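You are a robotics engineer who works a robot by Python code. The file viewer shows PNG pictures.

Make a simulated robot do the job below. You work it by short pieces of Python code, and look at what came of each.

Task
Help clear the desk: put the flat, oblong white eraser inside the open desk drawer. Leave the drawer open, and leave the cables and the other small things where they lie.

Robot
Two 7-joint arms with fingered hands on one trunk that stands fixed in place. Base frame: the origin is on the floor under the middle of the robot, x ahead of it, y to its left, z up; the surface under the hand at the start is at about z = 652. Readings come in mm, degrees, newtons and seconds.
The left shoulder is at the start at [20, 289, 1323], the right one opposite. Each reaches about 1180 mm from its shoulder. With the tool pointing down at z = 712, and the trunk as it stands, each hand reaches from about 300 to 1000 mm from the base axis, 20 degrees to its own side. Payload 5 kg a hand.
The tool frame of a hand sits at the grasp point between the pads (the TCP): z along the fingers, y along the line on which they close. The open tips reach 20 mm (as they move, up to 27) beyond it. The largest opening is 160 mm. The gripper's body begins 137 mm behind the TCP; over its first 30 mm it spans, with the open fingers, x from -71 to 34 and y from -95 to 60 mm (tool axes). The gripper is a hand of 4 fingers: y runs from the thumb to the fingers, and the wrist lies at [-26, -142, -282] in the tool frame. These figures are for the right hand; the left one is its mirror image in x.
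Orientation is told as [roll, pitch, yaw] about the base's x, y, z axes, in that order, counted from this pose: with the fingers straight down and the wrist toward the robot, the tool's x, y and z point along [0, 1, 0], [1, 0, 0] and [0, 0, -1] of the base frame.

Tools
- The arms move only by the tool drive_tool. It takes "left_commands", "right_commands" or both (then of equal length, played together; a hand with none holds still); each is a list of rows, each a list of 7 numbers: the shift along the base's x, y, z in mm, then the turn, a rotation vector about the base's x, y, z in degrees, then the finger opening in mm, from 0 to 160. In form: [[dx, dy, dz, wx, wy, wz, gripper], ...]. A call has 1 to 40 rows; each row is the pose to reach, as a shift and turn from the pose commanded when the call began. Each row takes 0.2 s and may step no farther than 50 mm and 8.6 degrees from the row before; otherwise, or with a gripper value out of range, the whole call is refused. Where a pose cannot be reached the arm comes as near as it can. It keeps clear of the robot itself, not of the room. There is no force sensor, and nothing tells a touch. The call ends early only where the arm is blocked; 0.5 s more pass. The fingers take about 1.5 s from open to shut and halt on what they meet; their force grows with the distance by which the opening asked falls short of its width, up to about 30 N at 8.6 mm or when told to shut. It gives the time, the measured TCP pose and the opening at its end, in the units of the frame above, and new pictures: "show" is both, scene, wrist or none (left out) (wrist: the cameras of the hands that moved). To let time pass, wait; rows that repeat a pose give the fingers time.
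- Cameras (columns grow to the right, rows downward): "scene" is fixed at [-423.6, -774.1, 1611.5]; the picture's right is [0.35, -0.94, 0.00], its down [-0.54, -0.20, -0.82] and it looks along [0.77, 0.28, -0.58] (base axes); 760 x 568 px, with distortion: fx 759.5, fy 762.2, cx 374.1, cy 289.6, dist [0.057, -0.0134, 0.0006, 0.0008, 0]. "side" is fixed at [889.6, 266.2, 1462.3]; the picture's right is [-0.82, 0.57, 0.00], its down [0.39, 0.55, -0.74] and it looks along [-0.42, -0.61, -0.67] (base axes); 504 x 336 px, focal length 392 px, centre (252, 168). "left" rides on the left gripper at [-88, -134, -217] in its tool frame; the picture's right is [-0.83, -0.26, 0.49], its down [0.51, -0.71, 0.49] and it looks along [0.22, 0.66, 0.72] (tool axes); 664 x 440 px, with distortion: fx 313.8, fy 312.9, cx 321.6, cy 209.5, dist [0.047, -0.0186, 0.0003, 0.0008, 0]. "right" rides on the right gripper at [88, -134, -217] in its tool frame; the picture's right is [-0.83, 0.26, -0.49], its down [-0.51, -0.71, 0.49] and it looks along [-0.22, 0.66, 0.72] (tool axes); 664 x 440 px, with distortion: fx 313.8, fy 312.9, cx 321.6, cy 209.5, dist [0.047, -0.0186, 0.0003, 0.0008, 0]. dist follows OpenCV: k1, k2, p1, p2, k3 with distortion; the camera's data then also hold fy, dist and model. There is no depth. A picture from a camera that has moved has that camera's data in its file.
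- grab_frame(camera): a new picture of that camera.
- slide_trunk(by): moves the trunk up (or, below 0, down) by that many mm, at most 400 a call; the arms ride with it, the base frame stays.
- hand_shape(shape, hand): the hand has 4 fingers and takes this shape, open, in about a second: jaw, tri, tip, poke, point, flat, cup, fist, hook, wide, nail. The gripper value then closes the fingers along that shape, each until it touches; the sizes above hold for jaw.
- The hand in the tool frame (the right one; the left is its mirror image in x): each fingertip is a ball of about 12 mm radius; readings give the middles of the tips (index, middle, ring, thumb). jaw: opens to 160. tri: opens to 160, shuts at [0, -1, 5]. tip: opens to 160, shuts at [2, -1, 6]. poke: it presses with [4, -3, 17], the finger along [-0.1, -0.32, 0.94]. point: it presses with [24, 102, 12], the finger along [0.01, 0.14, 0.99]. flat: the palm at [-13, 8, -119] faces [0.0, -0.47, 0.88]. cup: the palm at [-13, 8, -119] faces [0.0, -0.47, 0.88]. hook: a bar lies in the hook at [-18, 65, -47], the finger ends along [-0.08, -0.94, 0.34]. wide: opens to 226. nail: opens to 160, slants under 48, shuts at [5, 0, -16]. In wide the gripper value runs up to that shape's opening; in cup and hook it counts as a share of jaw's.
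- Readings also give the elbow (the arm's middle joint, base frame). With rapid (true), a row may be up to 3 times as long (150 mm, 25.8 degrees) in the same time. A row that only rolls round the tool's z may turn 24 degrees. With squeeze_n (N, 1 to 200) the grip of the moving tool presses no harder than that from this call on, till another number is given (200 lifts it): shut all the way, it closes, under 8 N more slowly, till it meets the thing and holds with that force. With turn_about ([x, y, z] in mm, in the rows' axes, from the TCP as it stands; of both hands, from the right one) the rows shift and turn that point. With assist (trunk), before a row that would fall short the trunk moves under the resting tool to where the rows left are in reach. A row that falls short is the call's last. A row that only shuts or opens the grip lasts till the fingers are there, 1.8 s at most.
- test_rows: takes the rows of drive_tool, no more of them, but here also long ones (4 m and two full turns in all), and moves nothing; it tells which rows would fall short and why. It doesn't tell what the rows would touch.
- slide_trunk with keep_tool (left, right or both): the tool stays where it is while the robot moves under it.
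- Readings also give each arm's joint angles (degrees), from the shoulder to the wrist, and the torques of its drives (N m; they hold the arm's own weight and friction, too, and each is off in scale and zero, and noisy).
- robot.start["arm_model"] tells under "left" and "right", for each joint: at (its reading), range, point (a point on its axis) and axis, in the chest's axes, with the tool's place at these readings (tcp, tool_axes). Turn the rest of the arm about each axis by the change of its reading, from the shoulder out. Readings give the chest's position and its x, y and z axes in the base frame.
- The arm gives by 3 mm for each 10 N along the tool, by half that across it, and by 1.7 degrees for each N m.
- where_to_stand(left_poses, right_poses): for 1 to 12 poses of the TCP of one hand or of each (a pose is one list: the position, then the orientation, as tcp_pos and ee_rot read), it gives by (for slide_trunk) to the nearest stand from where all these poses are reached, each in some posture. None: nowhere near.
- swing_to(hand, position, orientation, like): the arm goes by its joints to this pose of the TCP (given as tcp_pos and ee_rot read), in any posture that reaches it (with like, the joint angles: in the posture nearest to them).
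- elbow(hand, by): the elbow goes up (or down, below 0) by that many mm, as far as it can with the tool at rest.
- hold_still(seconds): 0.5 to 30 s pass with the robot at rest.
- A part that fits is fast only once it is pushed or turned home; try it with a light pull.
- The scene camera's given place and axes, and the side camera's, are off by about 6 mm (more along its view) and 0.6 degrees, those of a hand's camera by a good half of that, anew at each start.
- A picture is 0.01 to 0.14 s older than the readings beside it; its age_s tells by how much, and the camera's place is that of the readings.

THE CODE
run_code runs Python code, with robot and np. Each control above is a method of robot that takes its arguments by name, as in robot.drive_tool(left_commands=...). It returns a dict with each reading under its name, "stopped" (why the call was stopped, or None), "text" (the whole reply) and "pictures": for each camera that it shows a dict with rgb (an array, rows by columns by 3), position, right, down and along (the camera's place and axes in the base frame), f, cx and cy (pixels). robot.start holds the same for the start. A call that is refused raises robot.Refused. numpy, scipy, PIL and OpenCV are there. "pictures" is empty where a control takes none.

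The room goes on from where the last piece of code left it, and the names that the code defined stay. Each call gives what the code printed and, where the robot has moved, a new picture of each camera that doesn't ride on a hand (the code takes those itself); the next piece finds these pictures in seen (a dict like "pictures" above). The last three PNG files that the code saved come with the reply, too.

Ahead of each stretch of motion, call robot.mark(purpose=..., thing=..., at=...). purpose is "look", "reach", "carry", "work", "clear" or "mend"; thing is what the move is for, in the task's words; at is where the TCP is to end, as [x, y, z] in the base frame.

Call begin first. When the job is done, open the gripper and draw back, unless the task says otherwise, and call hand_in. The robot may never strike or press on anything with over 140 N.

Request:
begin()

```text
The code runs in /workdir/runs/start0.
time_s: 0.0
left_tcp_pos: [599.3, -37.4, 982.3]
left_ee_rot: [0.1, 0.0, 0.0]
left_finger_gap: 159.7
left_shape: jaw
left_fingertips: [[-11.1, 91.0, 4.7], [18.6, 92.1, 5.0], [47.7, 92.8, 0.3], [0.7, -93.2, 3.5]]
left_joint angles: [132.0, -5.5, 39.2, 114.4, 68.4, 42.0, -52.6]
left_joint torques: [41.56, 6.22, 10.33, -12.16, -1.15, 2.79, 0.35]
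left_elbow: [368.1, 222.7, 1599.2]
right_tcp_pos: [465.0, -619.4, 1012.0]
right_ee_rot: [0.2, 0.0, 0.0]
right_finger_gap: 159.4
right_shape: jaw
right_fingertips: [[11.5, 91.0, 5.3], [-18.5, 91.7, 5.6], [-48.2, 92.7, -0.3], [0.4, -93.1, 3.7]]
right_joint angles: [150.5, 20.3, -47.1, 125.1, -78.7, 36.2, 37.6]
right_joint torques: [27.92, -19.1, -0.84, -10.48, 1.43, 3.24, 0.2]
right_elbow: [244.5, -469.3, 1667.3]
trunk travel left (down, up): [-325.0, 365.0]
chest position: [8.6, -5.2, 1322.5]
chest axes: [[1.0, -0.0002, -0.0063], [0.0002, 1.0, 0.0036], [0.0063, -0.0036, 1.0]]
at 0 s; pictures: scene, side
```

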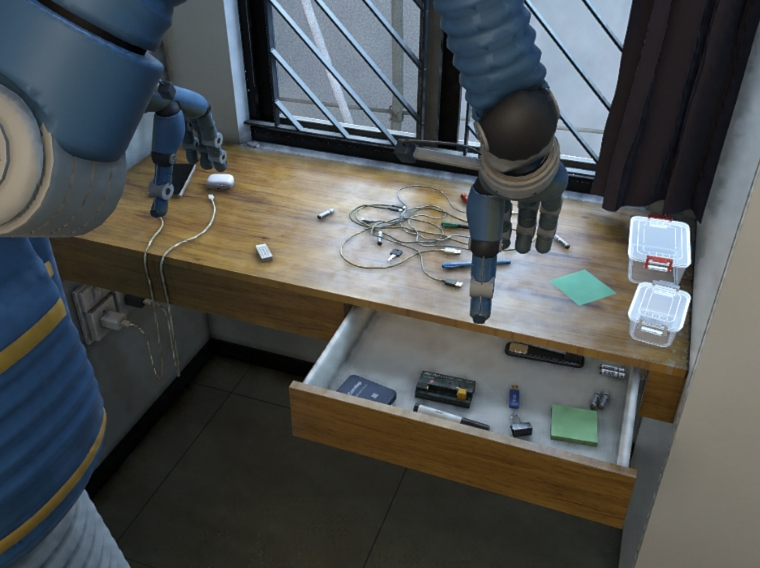

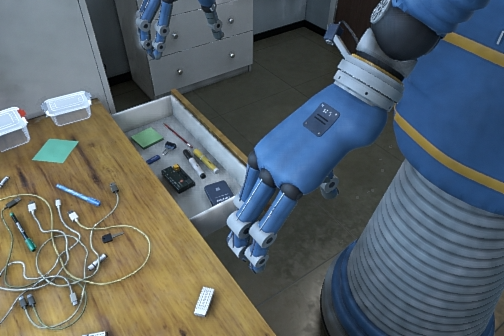

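```python
from PIL import Image
import cv2, json
S=robot.start
print(S.keys())
print(S['text'][:3000])
P={}
for c in ['scene','side','left','right']:
    r=robot.grab_frame(camera=c)
    p=r['pictures'][c]; P[c]=p
    print(c,{k:v for k,v in p.items() if k!='rgb'})
    Image.fromarray(p['rgb']).save(f'{c}0.png')
Image.fromarray(P['scene']['rgb']).resize((1520,1136),Image.LANCZOS).save('scene0_big.png')
Image.fromarray(P['left']['rgb']).resize((1328,880),Image.LANCZOS).save('left0_big.png')
Image.fromarray(P['right']['rgb']).resize((1328,880),Image.LANCZOS).save('right0_big.png')
```

```text
dict_keys(['stopped', 'text', 'time_s', 'left_tcp_pos', 'left_ee_rot', 'left_finger_gap', 'left_shape', 'left_fingertips', 'left_joint angles', 'left_joint torques', 'left_elbow', 'right_tcp_pos', 'right_ee_rot', 'right_finger_gap', 'right_shape', 'right_fingertips', 'right_joint angles', 'right_joint torques', 'right_elbow', 'trunk travel left (down, up)', 'chest position', 'chest axes', 'pictures', 'arm_model'])
time_s: 0.0
left_tcp_pos: [599.3, -37.4, 982.3]
left_ee_rot: [0.1, 0.0, 0.0]
left_finger_gap: 159.7
left_shape: jaw
left_fingertips: [[-11.1, 91.0, 4.7], [18.6, 92.1, 5.0], [47.7, 92.8, 0.3], [0.7, -93.2, 3.5]]
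left_joint angles: [132.0, -5.5, 39.2, 114.4, 68.4, 42.0, -52.6]
left_joint torques: [41.56, 6.22, 10.33, -12.16, -1.15, 2.79, 0.35]
left_elbow: [368.1, 222.7, 1599.2]
right_tcp_pos: [465.0, -619.4, 1012.0]
right_ee_rot: [0.2, 0.0, 0.0]
right_finger_gap: 159.4
right_shape: jaw
right_fingertips: [[11.5, 91.0, 5.3], [-18.5, 91.7, 5.6], [-48.2, 92.7, -0.3], [0.4, -93.1, 3.7]]
right_joint angles: [150.5, 20.3, -47.1, 125.1, -78.7, 36.2, 37.6]
right_joint torques: [27.92, -19.1, -0.84, -10.48, 1.43, 3.24, 0.2]
right_elbow: [244.5, -469.3, 1667.3]
trunk travel left (down, up): [-325.0, 365.0]
chest position: [8.6, -5.2, 1322.5]
chest axes: [[1.0, -0.0002, -0.0063], [0.0002, 1.0, 0.0036], [0.0063, -0.0036, 1.0]]
scene {'position': array([-423.6, -774.1, 1611.5]), 'right': array([ 0.3475, -0.9377,  0.    ]), 'down': array([-0.5402, -0.2002, -0.8174]), 'along': array([ 0.7665,  0.284 , -0.5761]), 'f': 759.5, 'cx': 374.1, 'cy': 289.6, 'fy': 762.2, 'dist': array([ 0.057 , -0.0134,  0.0006,  0.0008,  0.    ]), 'model': 'radial', 'age_s': 0.108}
side {'position': array([ 889.6,  266.2, 1462.3]), 'right': array([-0.82  ,  0.5724,  0.    ]), 'down': array([ 0.386 ,  0.553 , -0.7383]), 'along': array([-0.4226, -0.6054, -0.6744]), 'f': 392.0, 'cx': 252.0, 'cy': 168.0, 'age_s': 0.12}
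left {'position': array([ 466.4, -127.4, 1198.3]), 'right': array([-0.2606, -0.833 , -0.488 ]), 'down': array([-0.709 ,  0.5082, -0.4889]), 'along': array([ 0.6552,  0.2186, -0.7231]), 'f': 313.8, 'cx': 321.6, 'cy': 209.5, 'fy': 312.9, 'dist': array([ 0.047 , -0.0186,  0.0003,  0.0008,  0.    ]), 'model': 'radial', 'age_s': 0.034}
right {'position': array([ 330. , -531.8, 1228.6]), 'right': array([ 0.2598, -0.8347,  0.4856]), 'down': array([-0.7092, -0.5062, -0.4907]), 'along': array([ 0.6555, -0.2169, -0.7234]), 'f': 313.8, 'cx': 321.6, 'cy': 209.5, 'fy': 312.9, 'dist': array([ 0.047 , -0.0186,  0.0003,  0.0008,  0.    ]), 'model': 'radial', 'age_s': 0.022}
at 0 s; pictures: scene0_big.png, left0_big.png, right0_big.png
```

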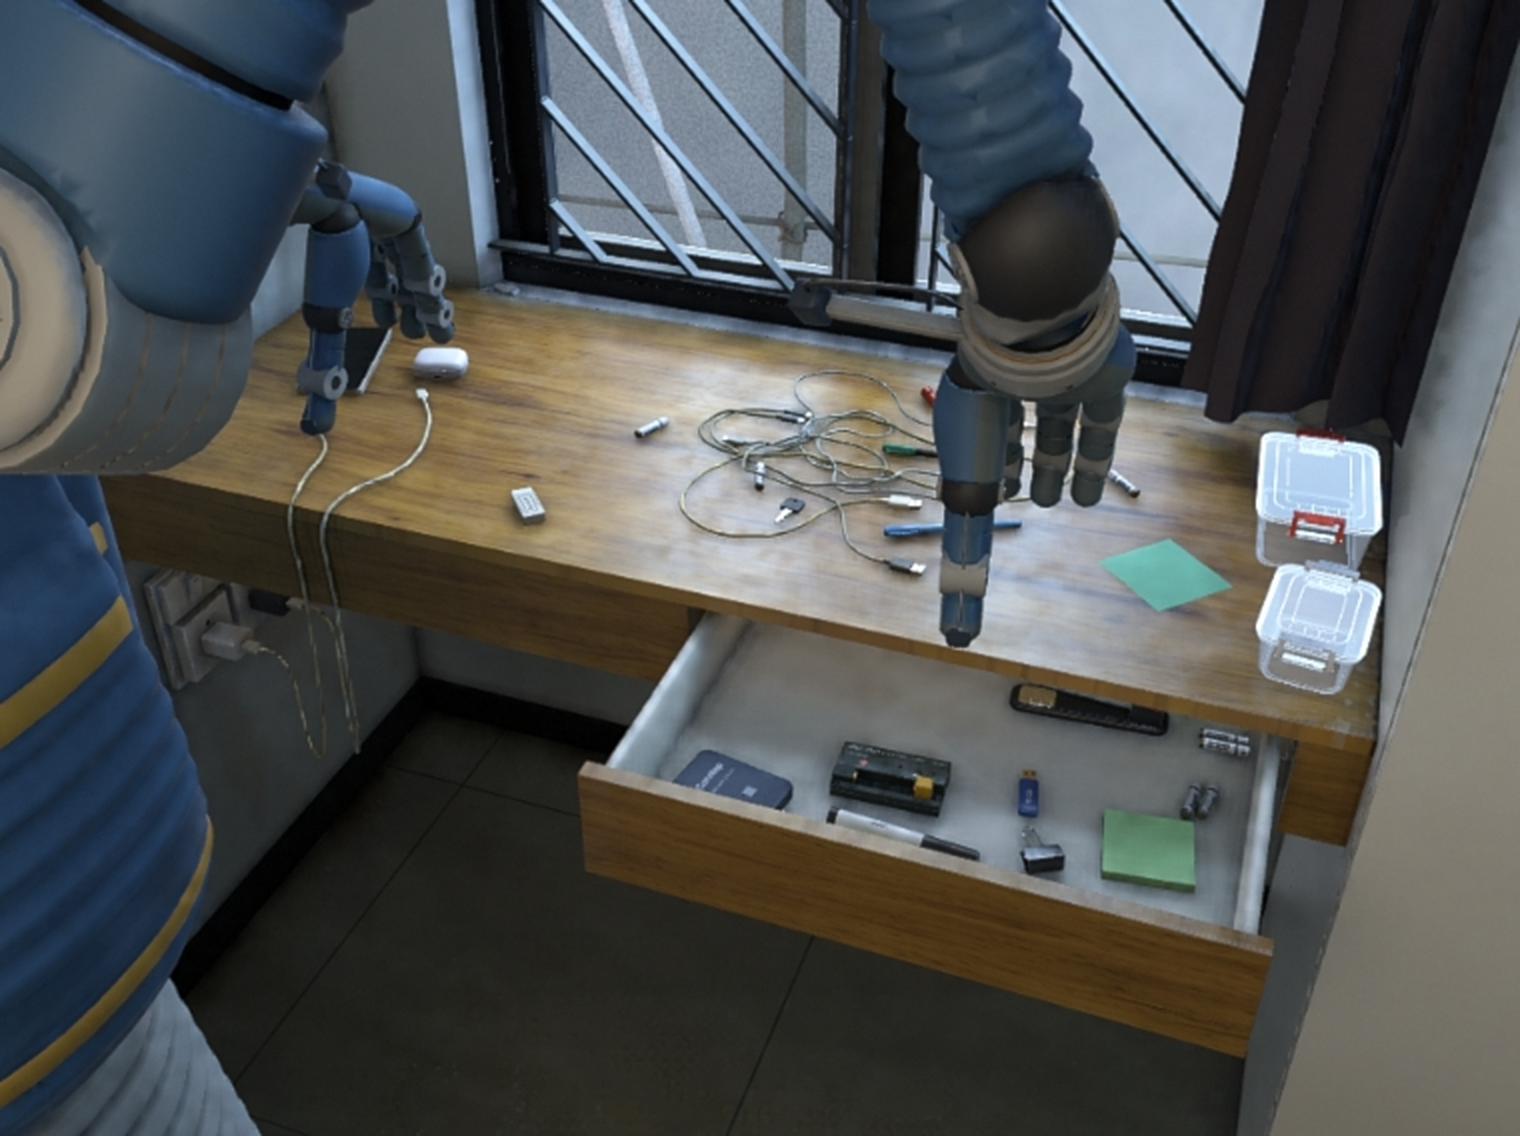

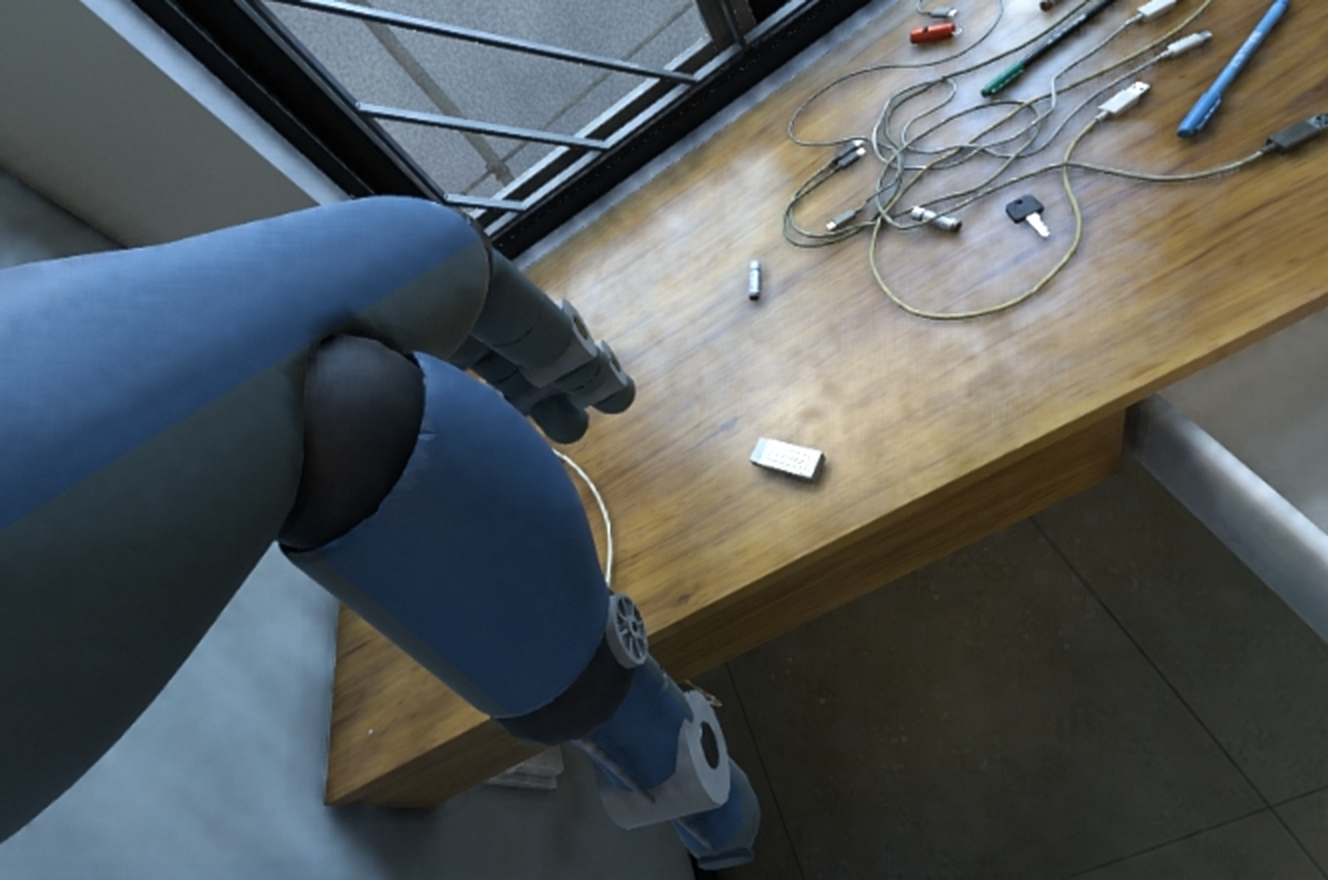

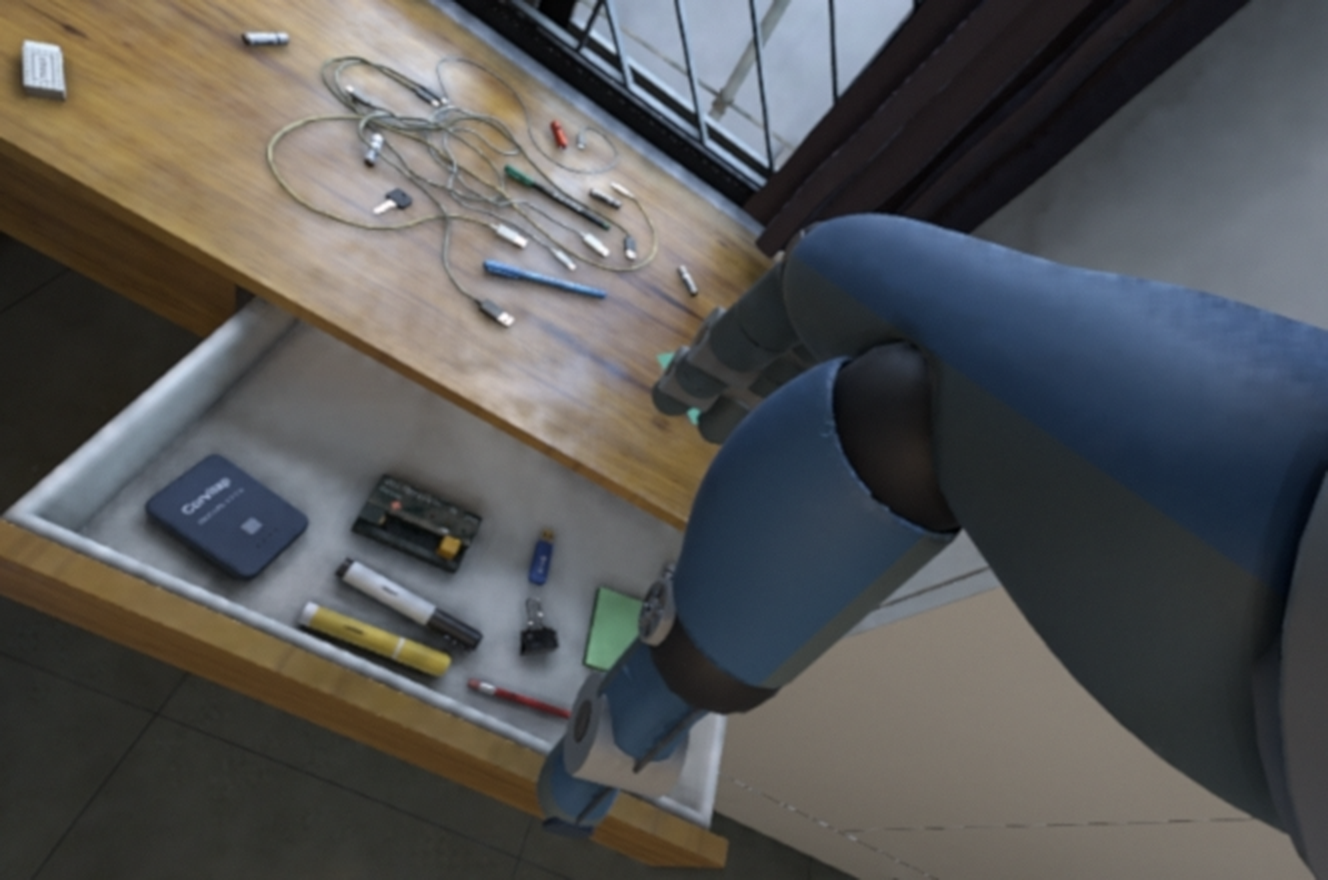

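```python
def crop(p,u,v,w,h,s):
    im=Image.fromarray(p['rgb']).crop((u-w,v-h,u+w,v+h)).resize((2*w*s,2*h*s),Image.BICUBIC); return im
ims=[crop(P['scene'],264,253,25,25,12),crop(P['side'],204,302,25,25,12),crop(P['left'],394,229,25,25,12),crop(P['right'],25,35,25,25,12),crop(P['scene'],220,182,25,25,12)]
W=Image.new('RGB',(1800,1200))
for i,im in enumerate(ims): W.paste(im,((i%3)*600,(i//3)*600))
W.save('crops.png')
def KD(p):
    K=np.array([[p['f'],0,p['cx']],[0,p.get('fy',p['f']),p['cy']],[0,0,1.]]); D=np.array(p.get('dist',np.zeros(5)),float); return K,D
def ray(p,u,v):
    K,D=KD(p)
    x,y=cv2.undistortPoints(np.array([[[u,v]]],float),K,D)[0,0]
    d=x*np.array(p['right'])+y*np.array(p['down'])+np.array(p['along']); return np.array(p['position'],float),d/np.linalg.norm(d)
def onz(p,u,v,z):
    o,d=ray(p,u,v); return o+d*(z-o[2])/d[2]
def proj(p,X):
    K,D=KD(p); R=np.array([p['right'],p['down'],p['along']]); Xc=(np.atleast_2d(X)-p['position'])@R.T
    return cv2.projectPoints(Xc.astype(float),np.zeros(3),np.zeros(3),K,D)[0][:,0]
def tri(obs):
    A=np.zeros((3,3));b=np.zeros(3)
    for p,u,v in obs:
        o,d=ray(p,u,v); M=np.eye(3)-np.outer(d,d); A+=M;b+=M@o
    X=np.linalg.solve(A,b)
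    return X,[np.round(proj(p,X)[0]-[u,v],1) for p,u,v in obs]
print(tri([(P['scene'],263.5,250.5),(P['side'],204,301),(P['left'],394,228),(P['right'],21,33)]))
```

```text
(array([744.05373942, -99.30228795, 767.2153296 ]), [array([0.9, 2.4]), array([ 1.1, -0.1]), array([-0.2, -0.8]), array([-0.2, -3.4])])
at 0 s; pictures: crops.png
```

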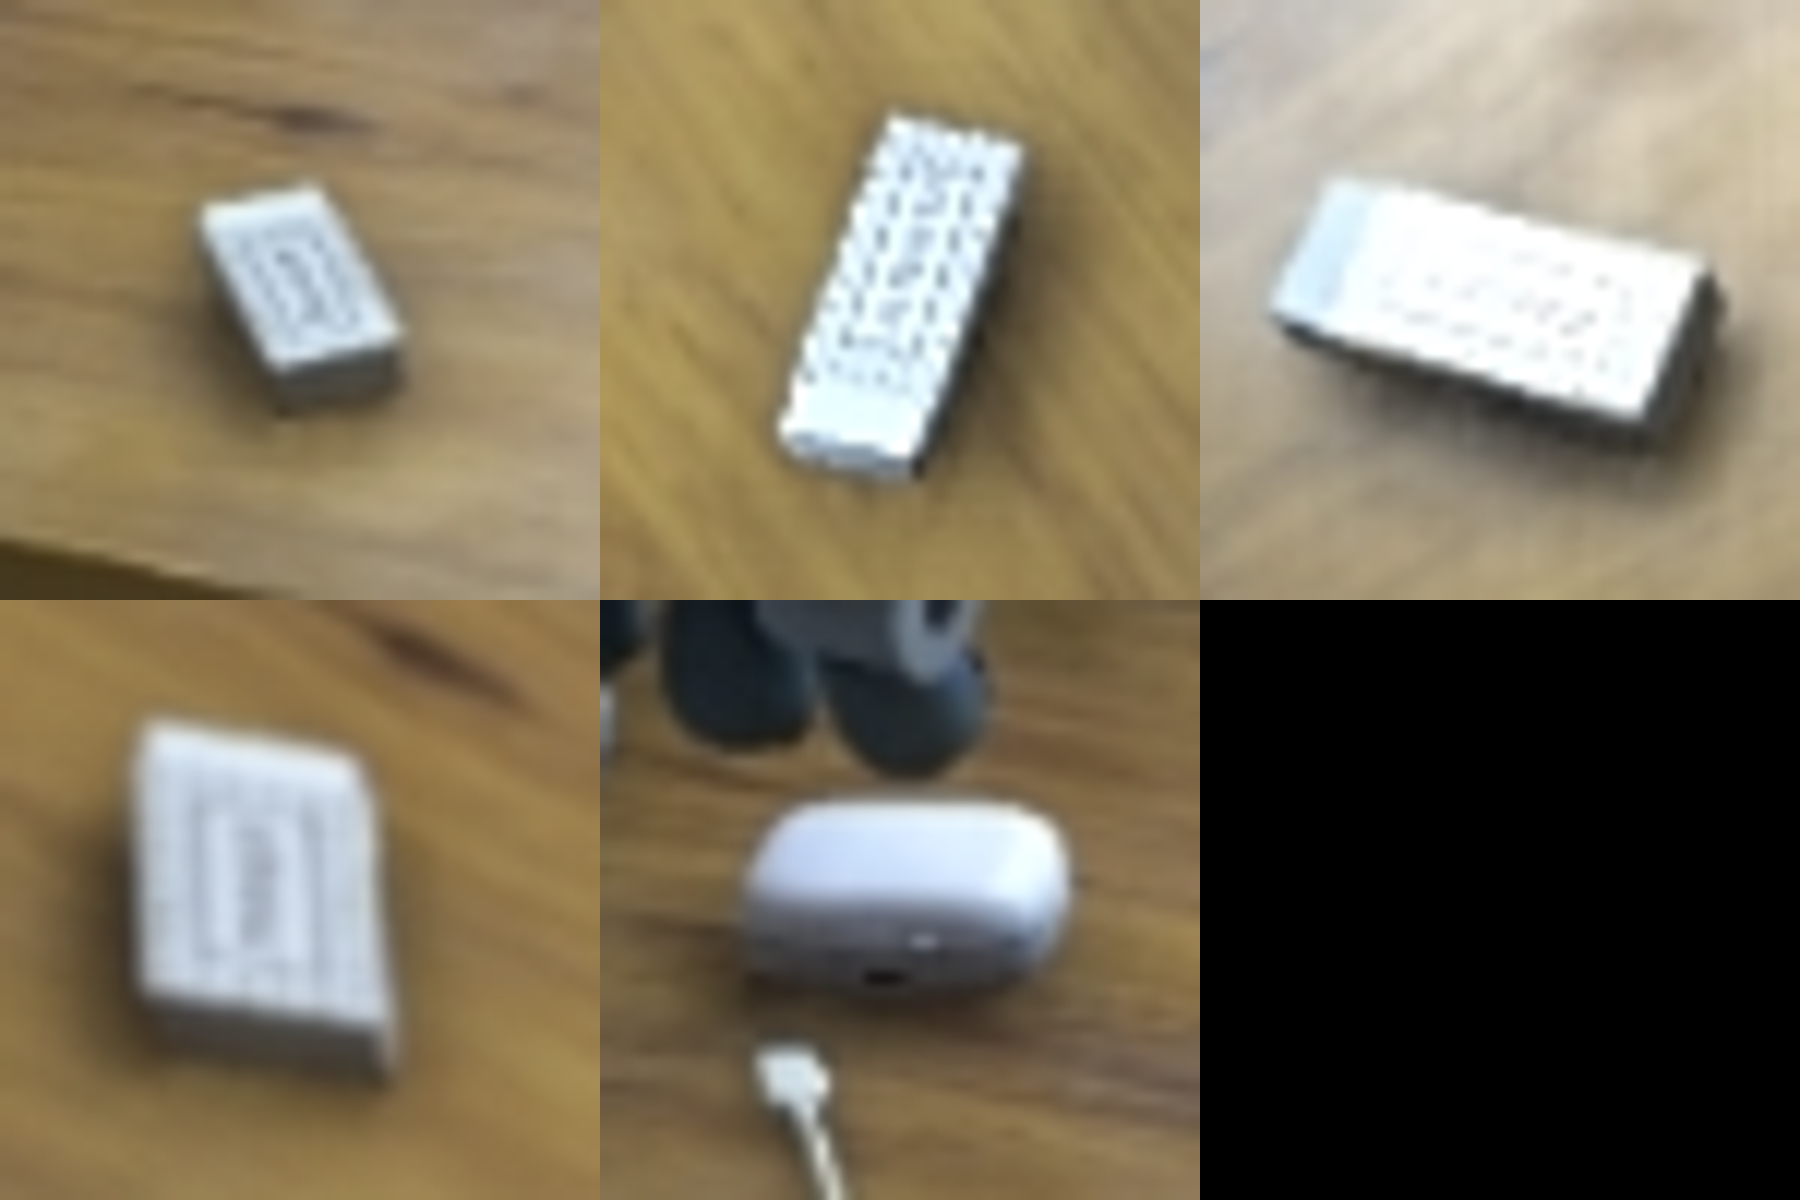

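```python
def cp(o,x,y,s=12): return (o[0]+(x+.5)/s-.5,o[1]+(y+.5)/s-.5)
org={'scene':(239,228),'side':(179,277),'left':(369,204),'right':(0,10)}
cor={'A':{'scene':(202,210),'side':(318,455),'left':(70,315),'right':(145,120)},
'B':{'scene':(318,187),'side':(180,432),'left':(132,180),'right':(360,158)},
'C':{'scene':(403,335),'side':(292,115),'left':(507,262),'right':(388,425)},
'D':{'scene':(275,368),'side':(425,148),'left':(443,418),'right':(143,392)}}
E={}
for k,d in cor.items():
    X,e=tri([(P[c],*cp(org[c],*xy)) for c,xy in d.items()]); E[k]=X
    print(k,X.round(1),e)
print(np.linalg.norm(E['A']-E['B']),np.linalg.norm(E['C']-E['D']),np.linalg.norm(E['A']-E['D']),np.linalg.norm(E['B']-E['C']))
ax=(E['A']+E['B']-E['C']-E['D']);print(np.degrees(np.arctan2(ax[1],ax[0])))
for c in org:
    q={k:onz(P[c],*cp(org[c],*cor[k][c]),767) for k in cor}
    ax=q['A']+q['B']-q['C']-q['D']
    print(c,np.mean(list(q.values()),0).round(1),np.degrees(np.arctan2(ax[1],ax[0])).round(1),[np.linalg.norm(q[a]-q[b]).round(1) for a,b in ['AB','CD','AD','BC']])
Image.fromarray(P['side']['rgb']).resize((1512,1008),Image.LANCZOS).save('side0_big.png')
im=Image.fromarray(P['scene']['rgb']).crop((270,270,670,540)).resize((1600,1080),Image.BICUBIC);im.save('scene_dr.png')
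```

```text
A [757.3 -72.8 768.4] [array([0.5, 1.8]), array([1. , 0.7]), array([ 1.5, -0.9]), array([-1. , -3.8])]
B [772.4 -88.3 767.8] [array([0.8, 1.7]), array([1.3, 0.8]), array([ 1.1, -1. ]), array([-0.7, -3.5])]
C [ 731.3 -125.6  769.8] [array([0.9, 1.9]), array([1.1, 0.6]), array([ 1.1, -1.2]), array([-1.1, -3.5])]
D [ 716.1 -108.6  768.8] [array([0.7, 1.8]), array([1.2, 0.5]), array([ 1.1, -0.9]), array([-0.5, -3.4])]
21.613468197402316 22.82969809049795 54.55284043330569 55.50073000413882
41.60561044806644
scene [752.4 -93.  767. ] 41.9 [np.float64(20.8), np.float64(23.1), np.float64(54.2), np.float64(52.1)]
side [ 745.  -102.1  767. ] 41.9 [np.float64(22.2), np.float64(23.2), np.float64(54.5), np.float64(56.6)]
left [744.7 -96.3 767. ] 42.2 [np.float64(21.5), np.float64(22.9), np.float64(55.3), np.float64(55.0)]
right [ 740.2 -103.2  767. ] 41.4 [np.float64(21.3), np.float64(23.4), np.float64(53.1), np.float64(52.4)]
at 0 s; pictures: side0_big.png, scene_dr.png
```

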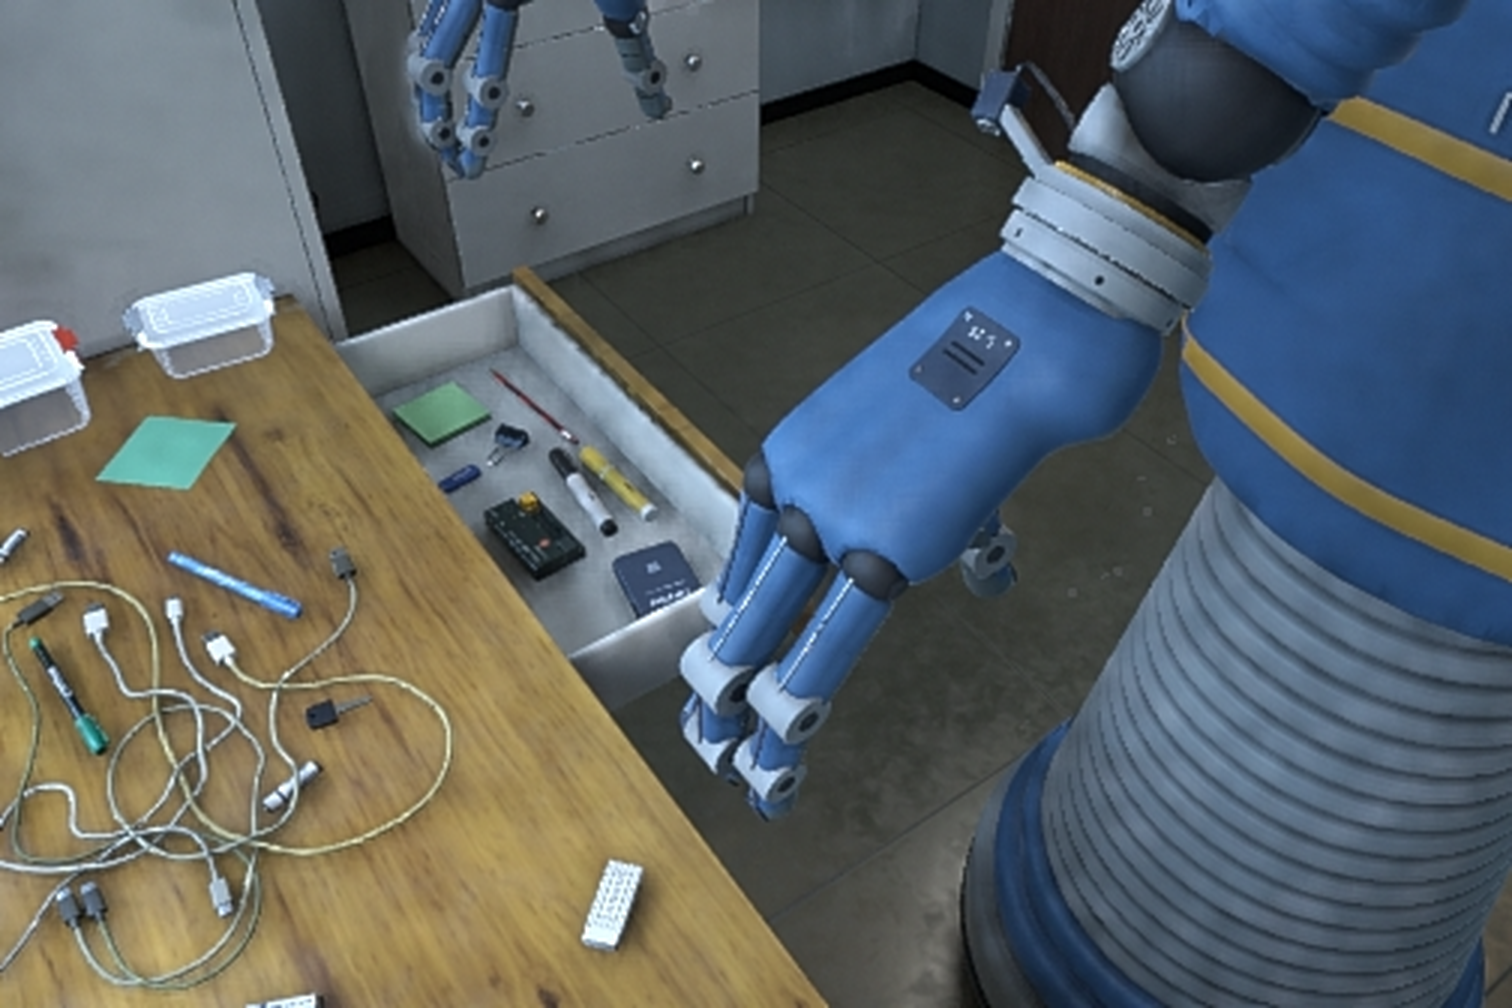

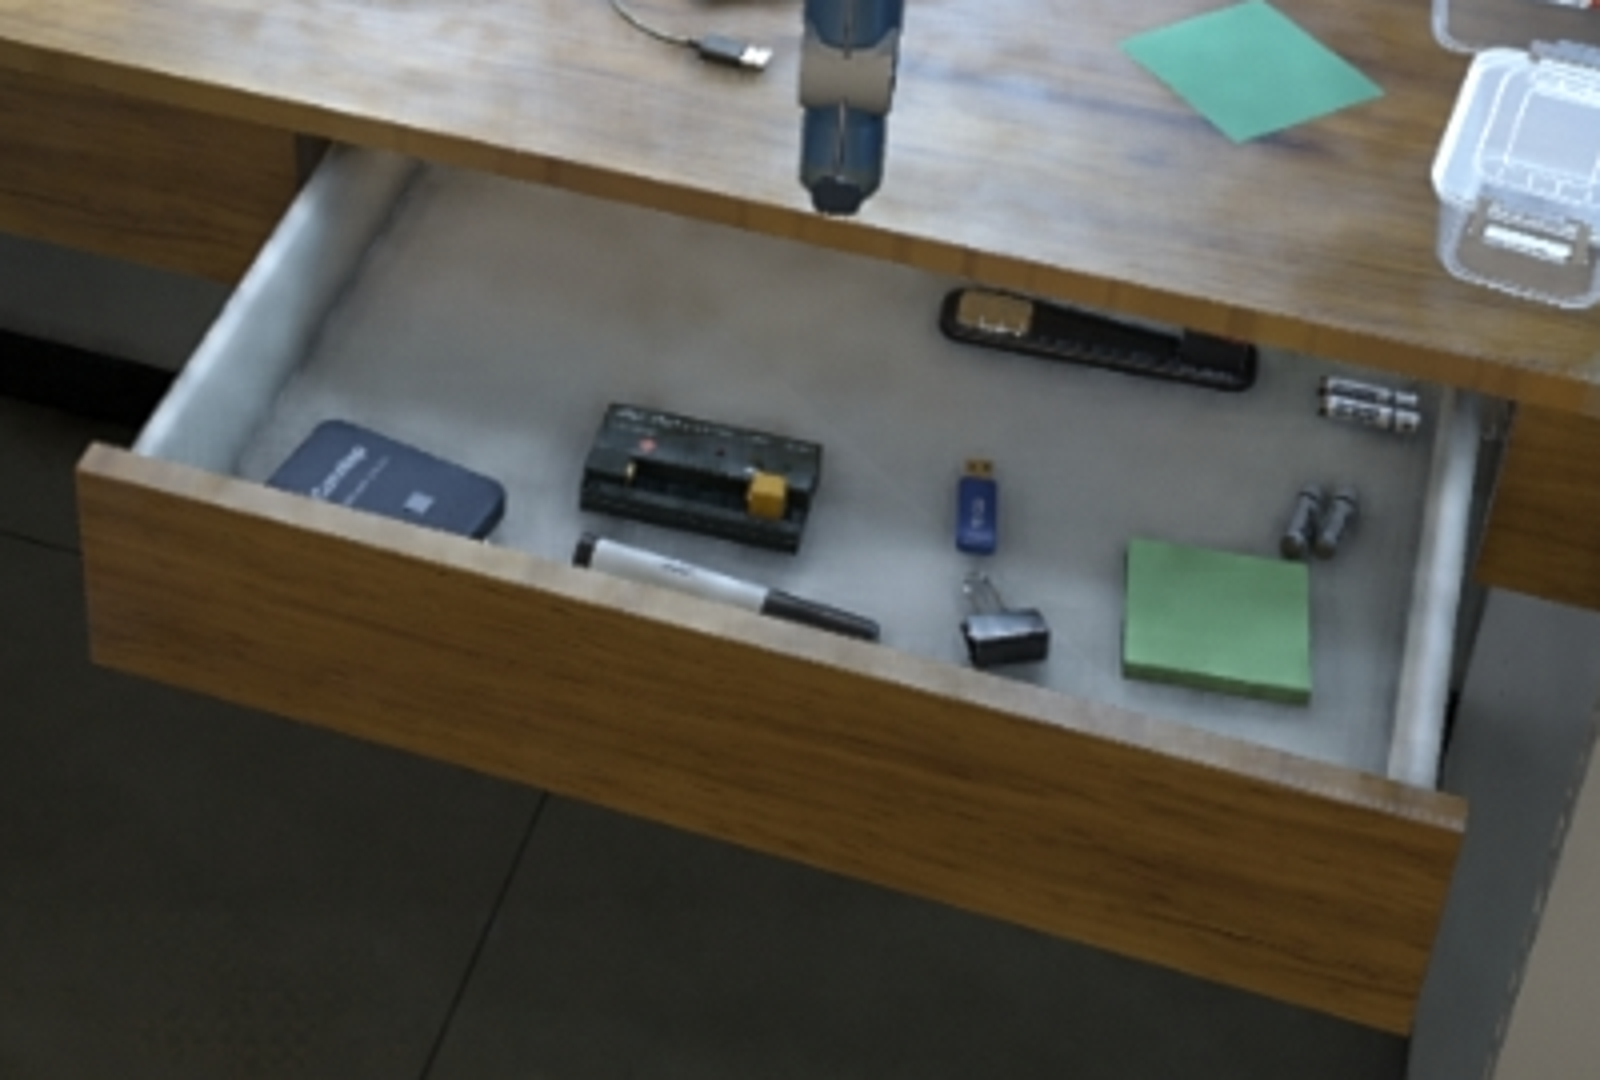

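```python
from PIL import ImageDraw
def ortho(p,z,xr,yr,s=2,grid=50):
    xs=np.arange(xr[1],xr[0],-1/s); ys=np.arange(yr[1],yr[0],-1/s)
    Y,X=np.meshgrid(ys,xs); pts=np.stack([X.ravel(),Y.ravel(),np.full(X.size,z)],1)
    uv=proj(p,pts).reshape(*X.shape,2).astype(np.float32)
    im=Image.fromarray(cv2.remap(p['rgb'],uv[...,0],uv[...,1],cv2.INTER_CUBIC)); d=ImageDraw.Draw(im)
    for x in range(int(np.ceil(xr[0]/grid)*grid),xr[1],grid):
        d.line([(0,(xr[1]-x)*s),(im.width,(xr[1]-x)*s)],fill=(255,0,0),width=1); d.text((2,(xr[1]-x)*s),str(x),fill=(255,255,0))
    for y in range(int(np.ceil(yr[0]/grid)*grid),yr[1],grid):
        d.line([((yr[1]-y)*s,0),((yr[1]-y)*s,im.height)],fill=(255,0,0),width=1); d.text(((yr[1]-y)*s+2,2),str(y),fill=(255,255,0))
    return im
def sc(x,y): return cp((270,270),x,y,4)
def sd(x,y): return cp((0,0),x,y,3)
def rt(x,y): return cp((0,0),x,y,2)
feat={'usb':[(P['scene'],*sc(978,510)),(P['side'],*sd(460,478)),(P['right'],*rt(541,562))],
'orange':[(P['scene'],*sc(767,490)),(P['side'],*sd(528,499)),(P['right'],*rt(450,547))],
'greenc':[(P['scene'],*sc(1123,662)),(P['side'],*sd(491,412)),(P['right'],*rt(586,662))],
'qr':[(P['scene'],*sc(418,502)),(P['side'],*sd(653,567)),(P['right'],*rt(252,527))],
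'frontR':[(P['scene'],*sc(1466,798)),(P['side'],*sd(514,270)),(P['right'],*rt(727,840))],
'rimL_front':[(P['scene'],*sc(140,452)),(P['right'],*rt(10,515))],
'usbplug':[(P['scene'],*sc(755,60)),(P['side'],*sd(338,554)),(P['right'],*rt(506,319))],
'key':[(P['scene'],*rt(792,505)),(P['side'],*sd(321,714)),(P['right'],*rt(398,198)),(P['left'],*rt(1024,208))],
'paperc':[(P['scene'],*sc(1120,45)),(P['side'],*sd(188,489))],
}
for k,o in feat.items():
    X,e=tri(o);print(k,X.round(1),e)
W=Image.new('RGB',(1500,1800))
for i,c in enumerate(['scene','right']):
    W.paste(ortho(P[c],655,(400,850),(-950,-200)),(0,900*i))
W.save('o_floor.png')
W=Image.new('RGB',(1500,1800))
for i,c in enumerate(['scene','right','side']):
    W.paste(ortho(P[c],756,(400,800),(-950,50),1.5),(0,600*i))
W.save('o_desk.png')
```

```text
usb [ 614.4 -657.8  661.1] [array([-0.7, -0.3]), array([1.3, 0.7]), array([ 2.7, -0.5])]
orange [ 577.5 -570.4  677.8] [array([ 0.4, -0.7]), array([1.5, 0.7]), array([ 2.1, -0.5])]
greenc [ 542.6 -734.5  664.9] [array([-0.4, -1.4]), array([1.1, 1.1]), array([2.5, 0.5])]
qr [ 521.5 -426.   671.2] [array([ 1.1, -0.2]), array([1.3, 0.3]), array([ 1.2, -0.9])]
frontR [ 439.8 -865.7  741.5] [array([-1.5, -1.3]), array([0.6, 1.3]), array([3.9, 1.6])]
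rimL_front [ 444.2 -326.4  734.8] [array([0.2, 0. ]), array([-0.2, -0.1])]
usbplug [ 774.3 -505.4  765.7] [array([0. , 0.1]), array([1.6, 0.8]), array([ 2.2, -1. ])]
key [ 842.6 -353.9  763.7] [array([0.5, 1. ]), array([2.2, 0.4]), array([ 2.3, -1.7]), array([-0.8,  0.2])]
paperc [ 856.2 -669.3  762.3] [array([ 0.5, -0.5]), array([0.4, 0.3])]
at 0 s; pictures: o_floor.png, o_desk.png
```

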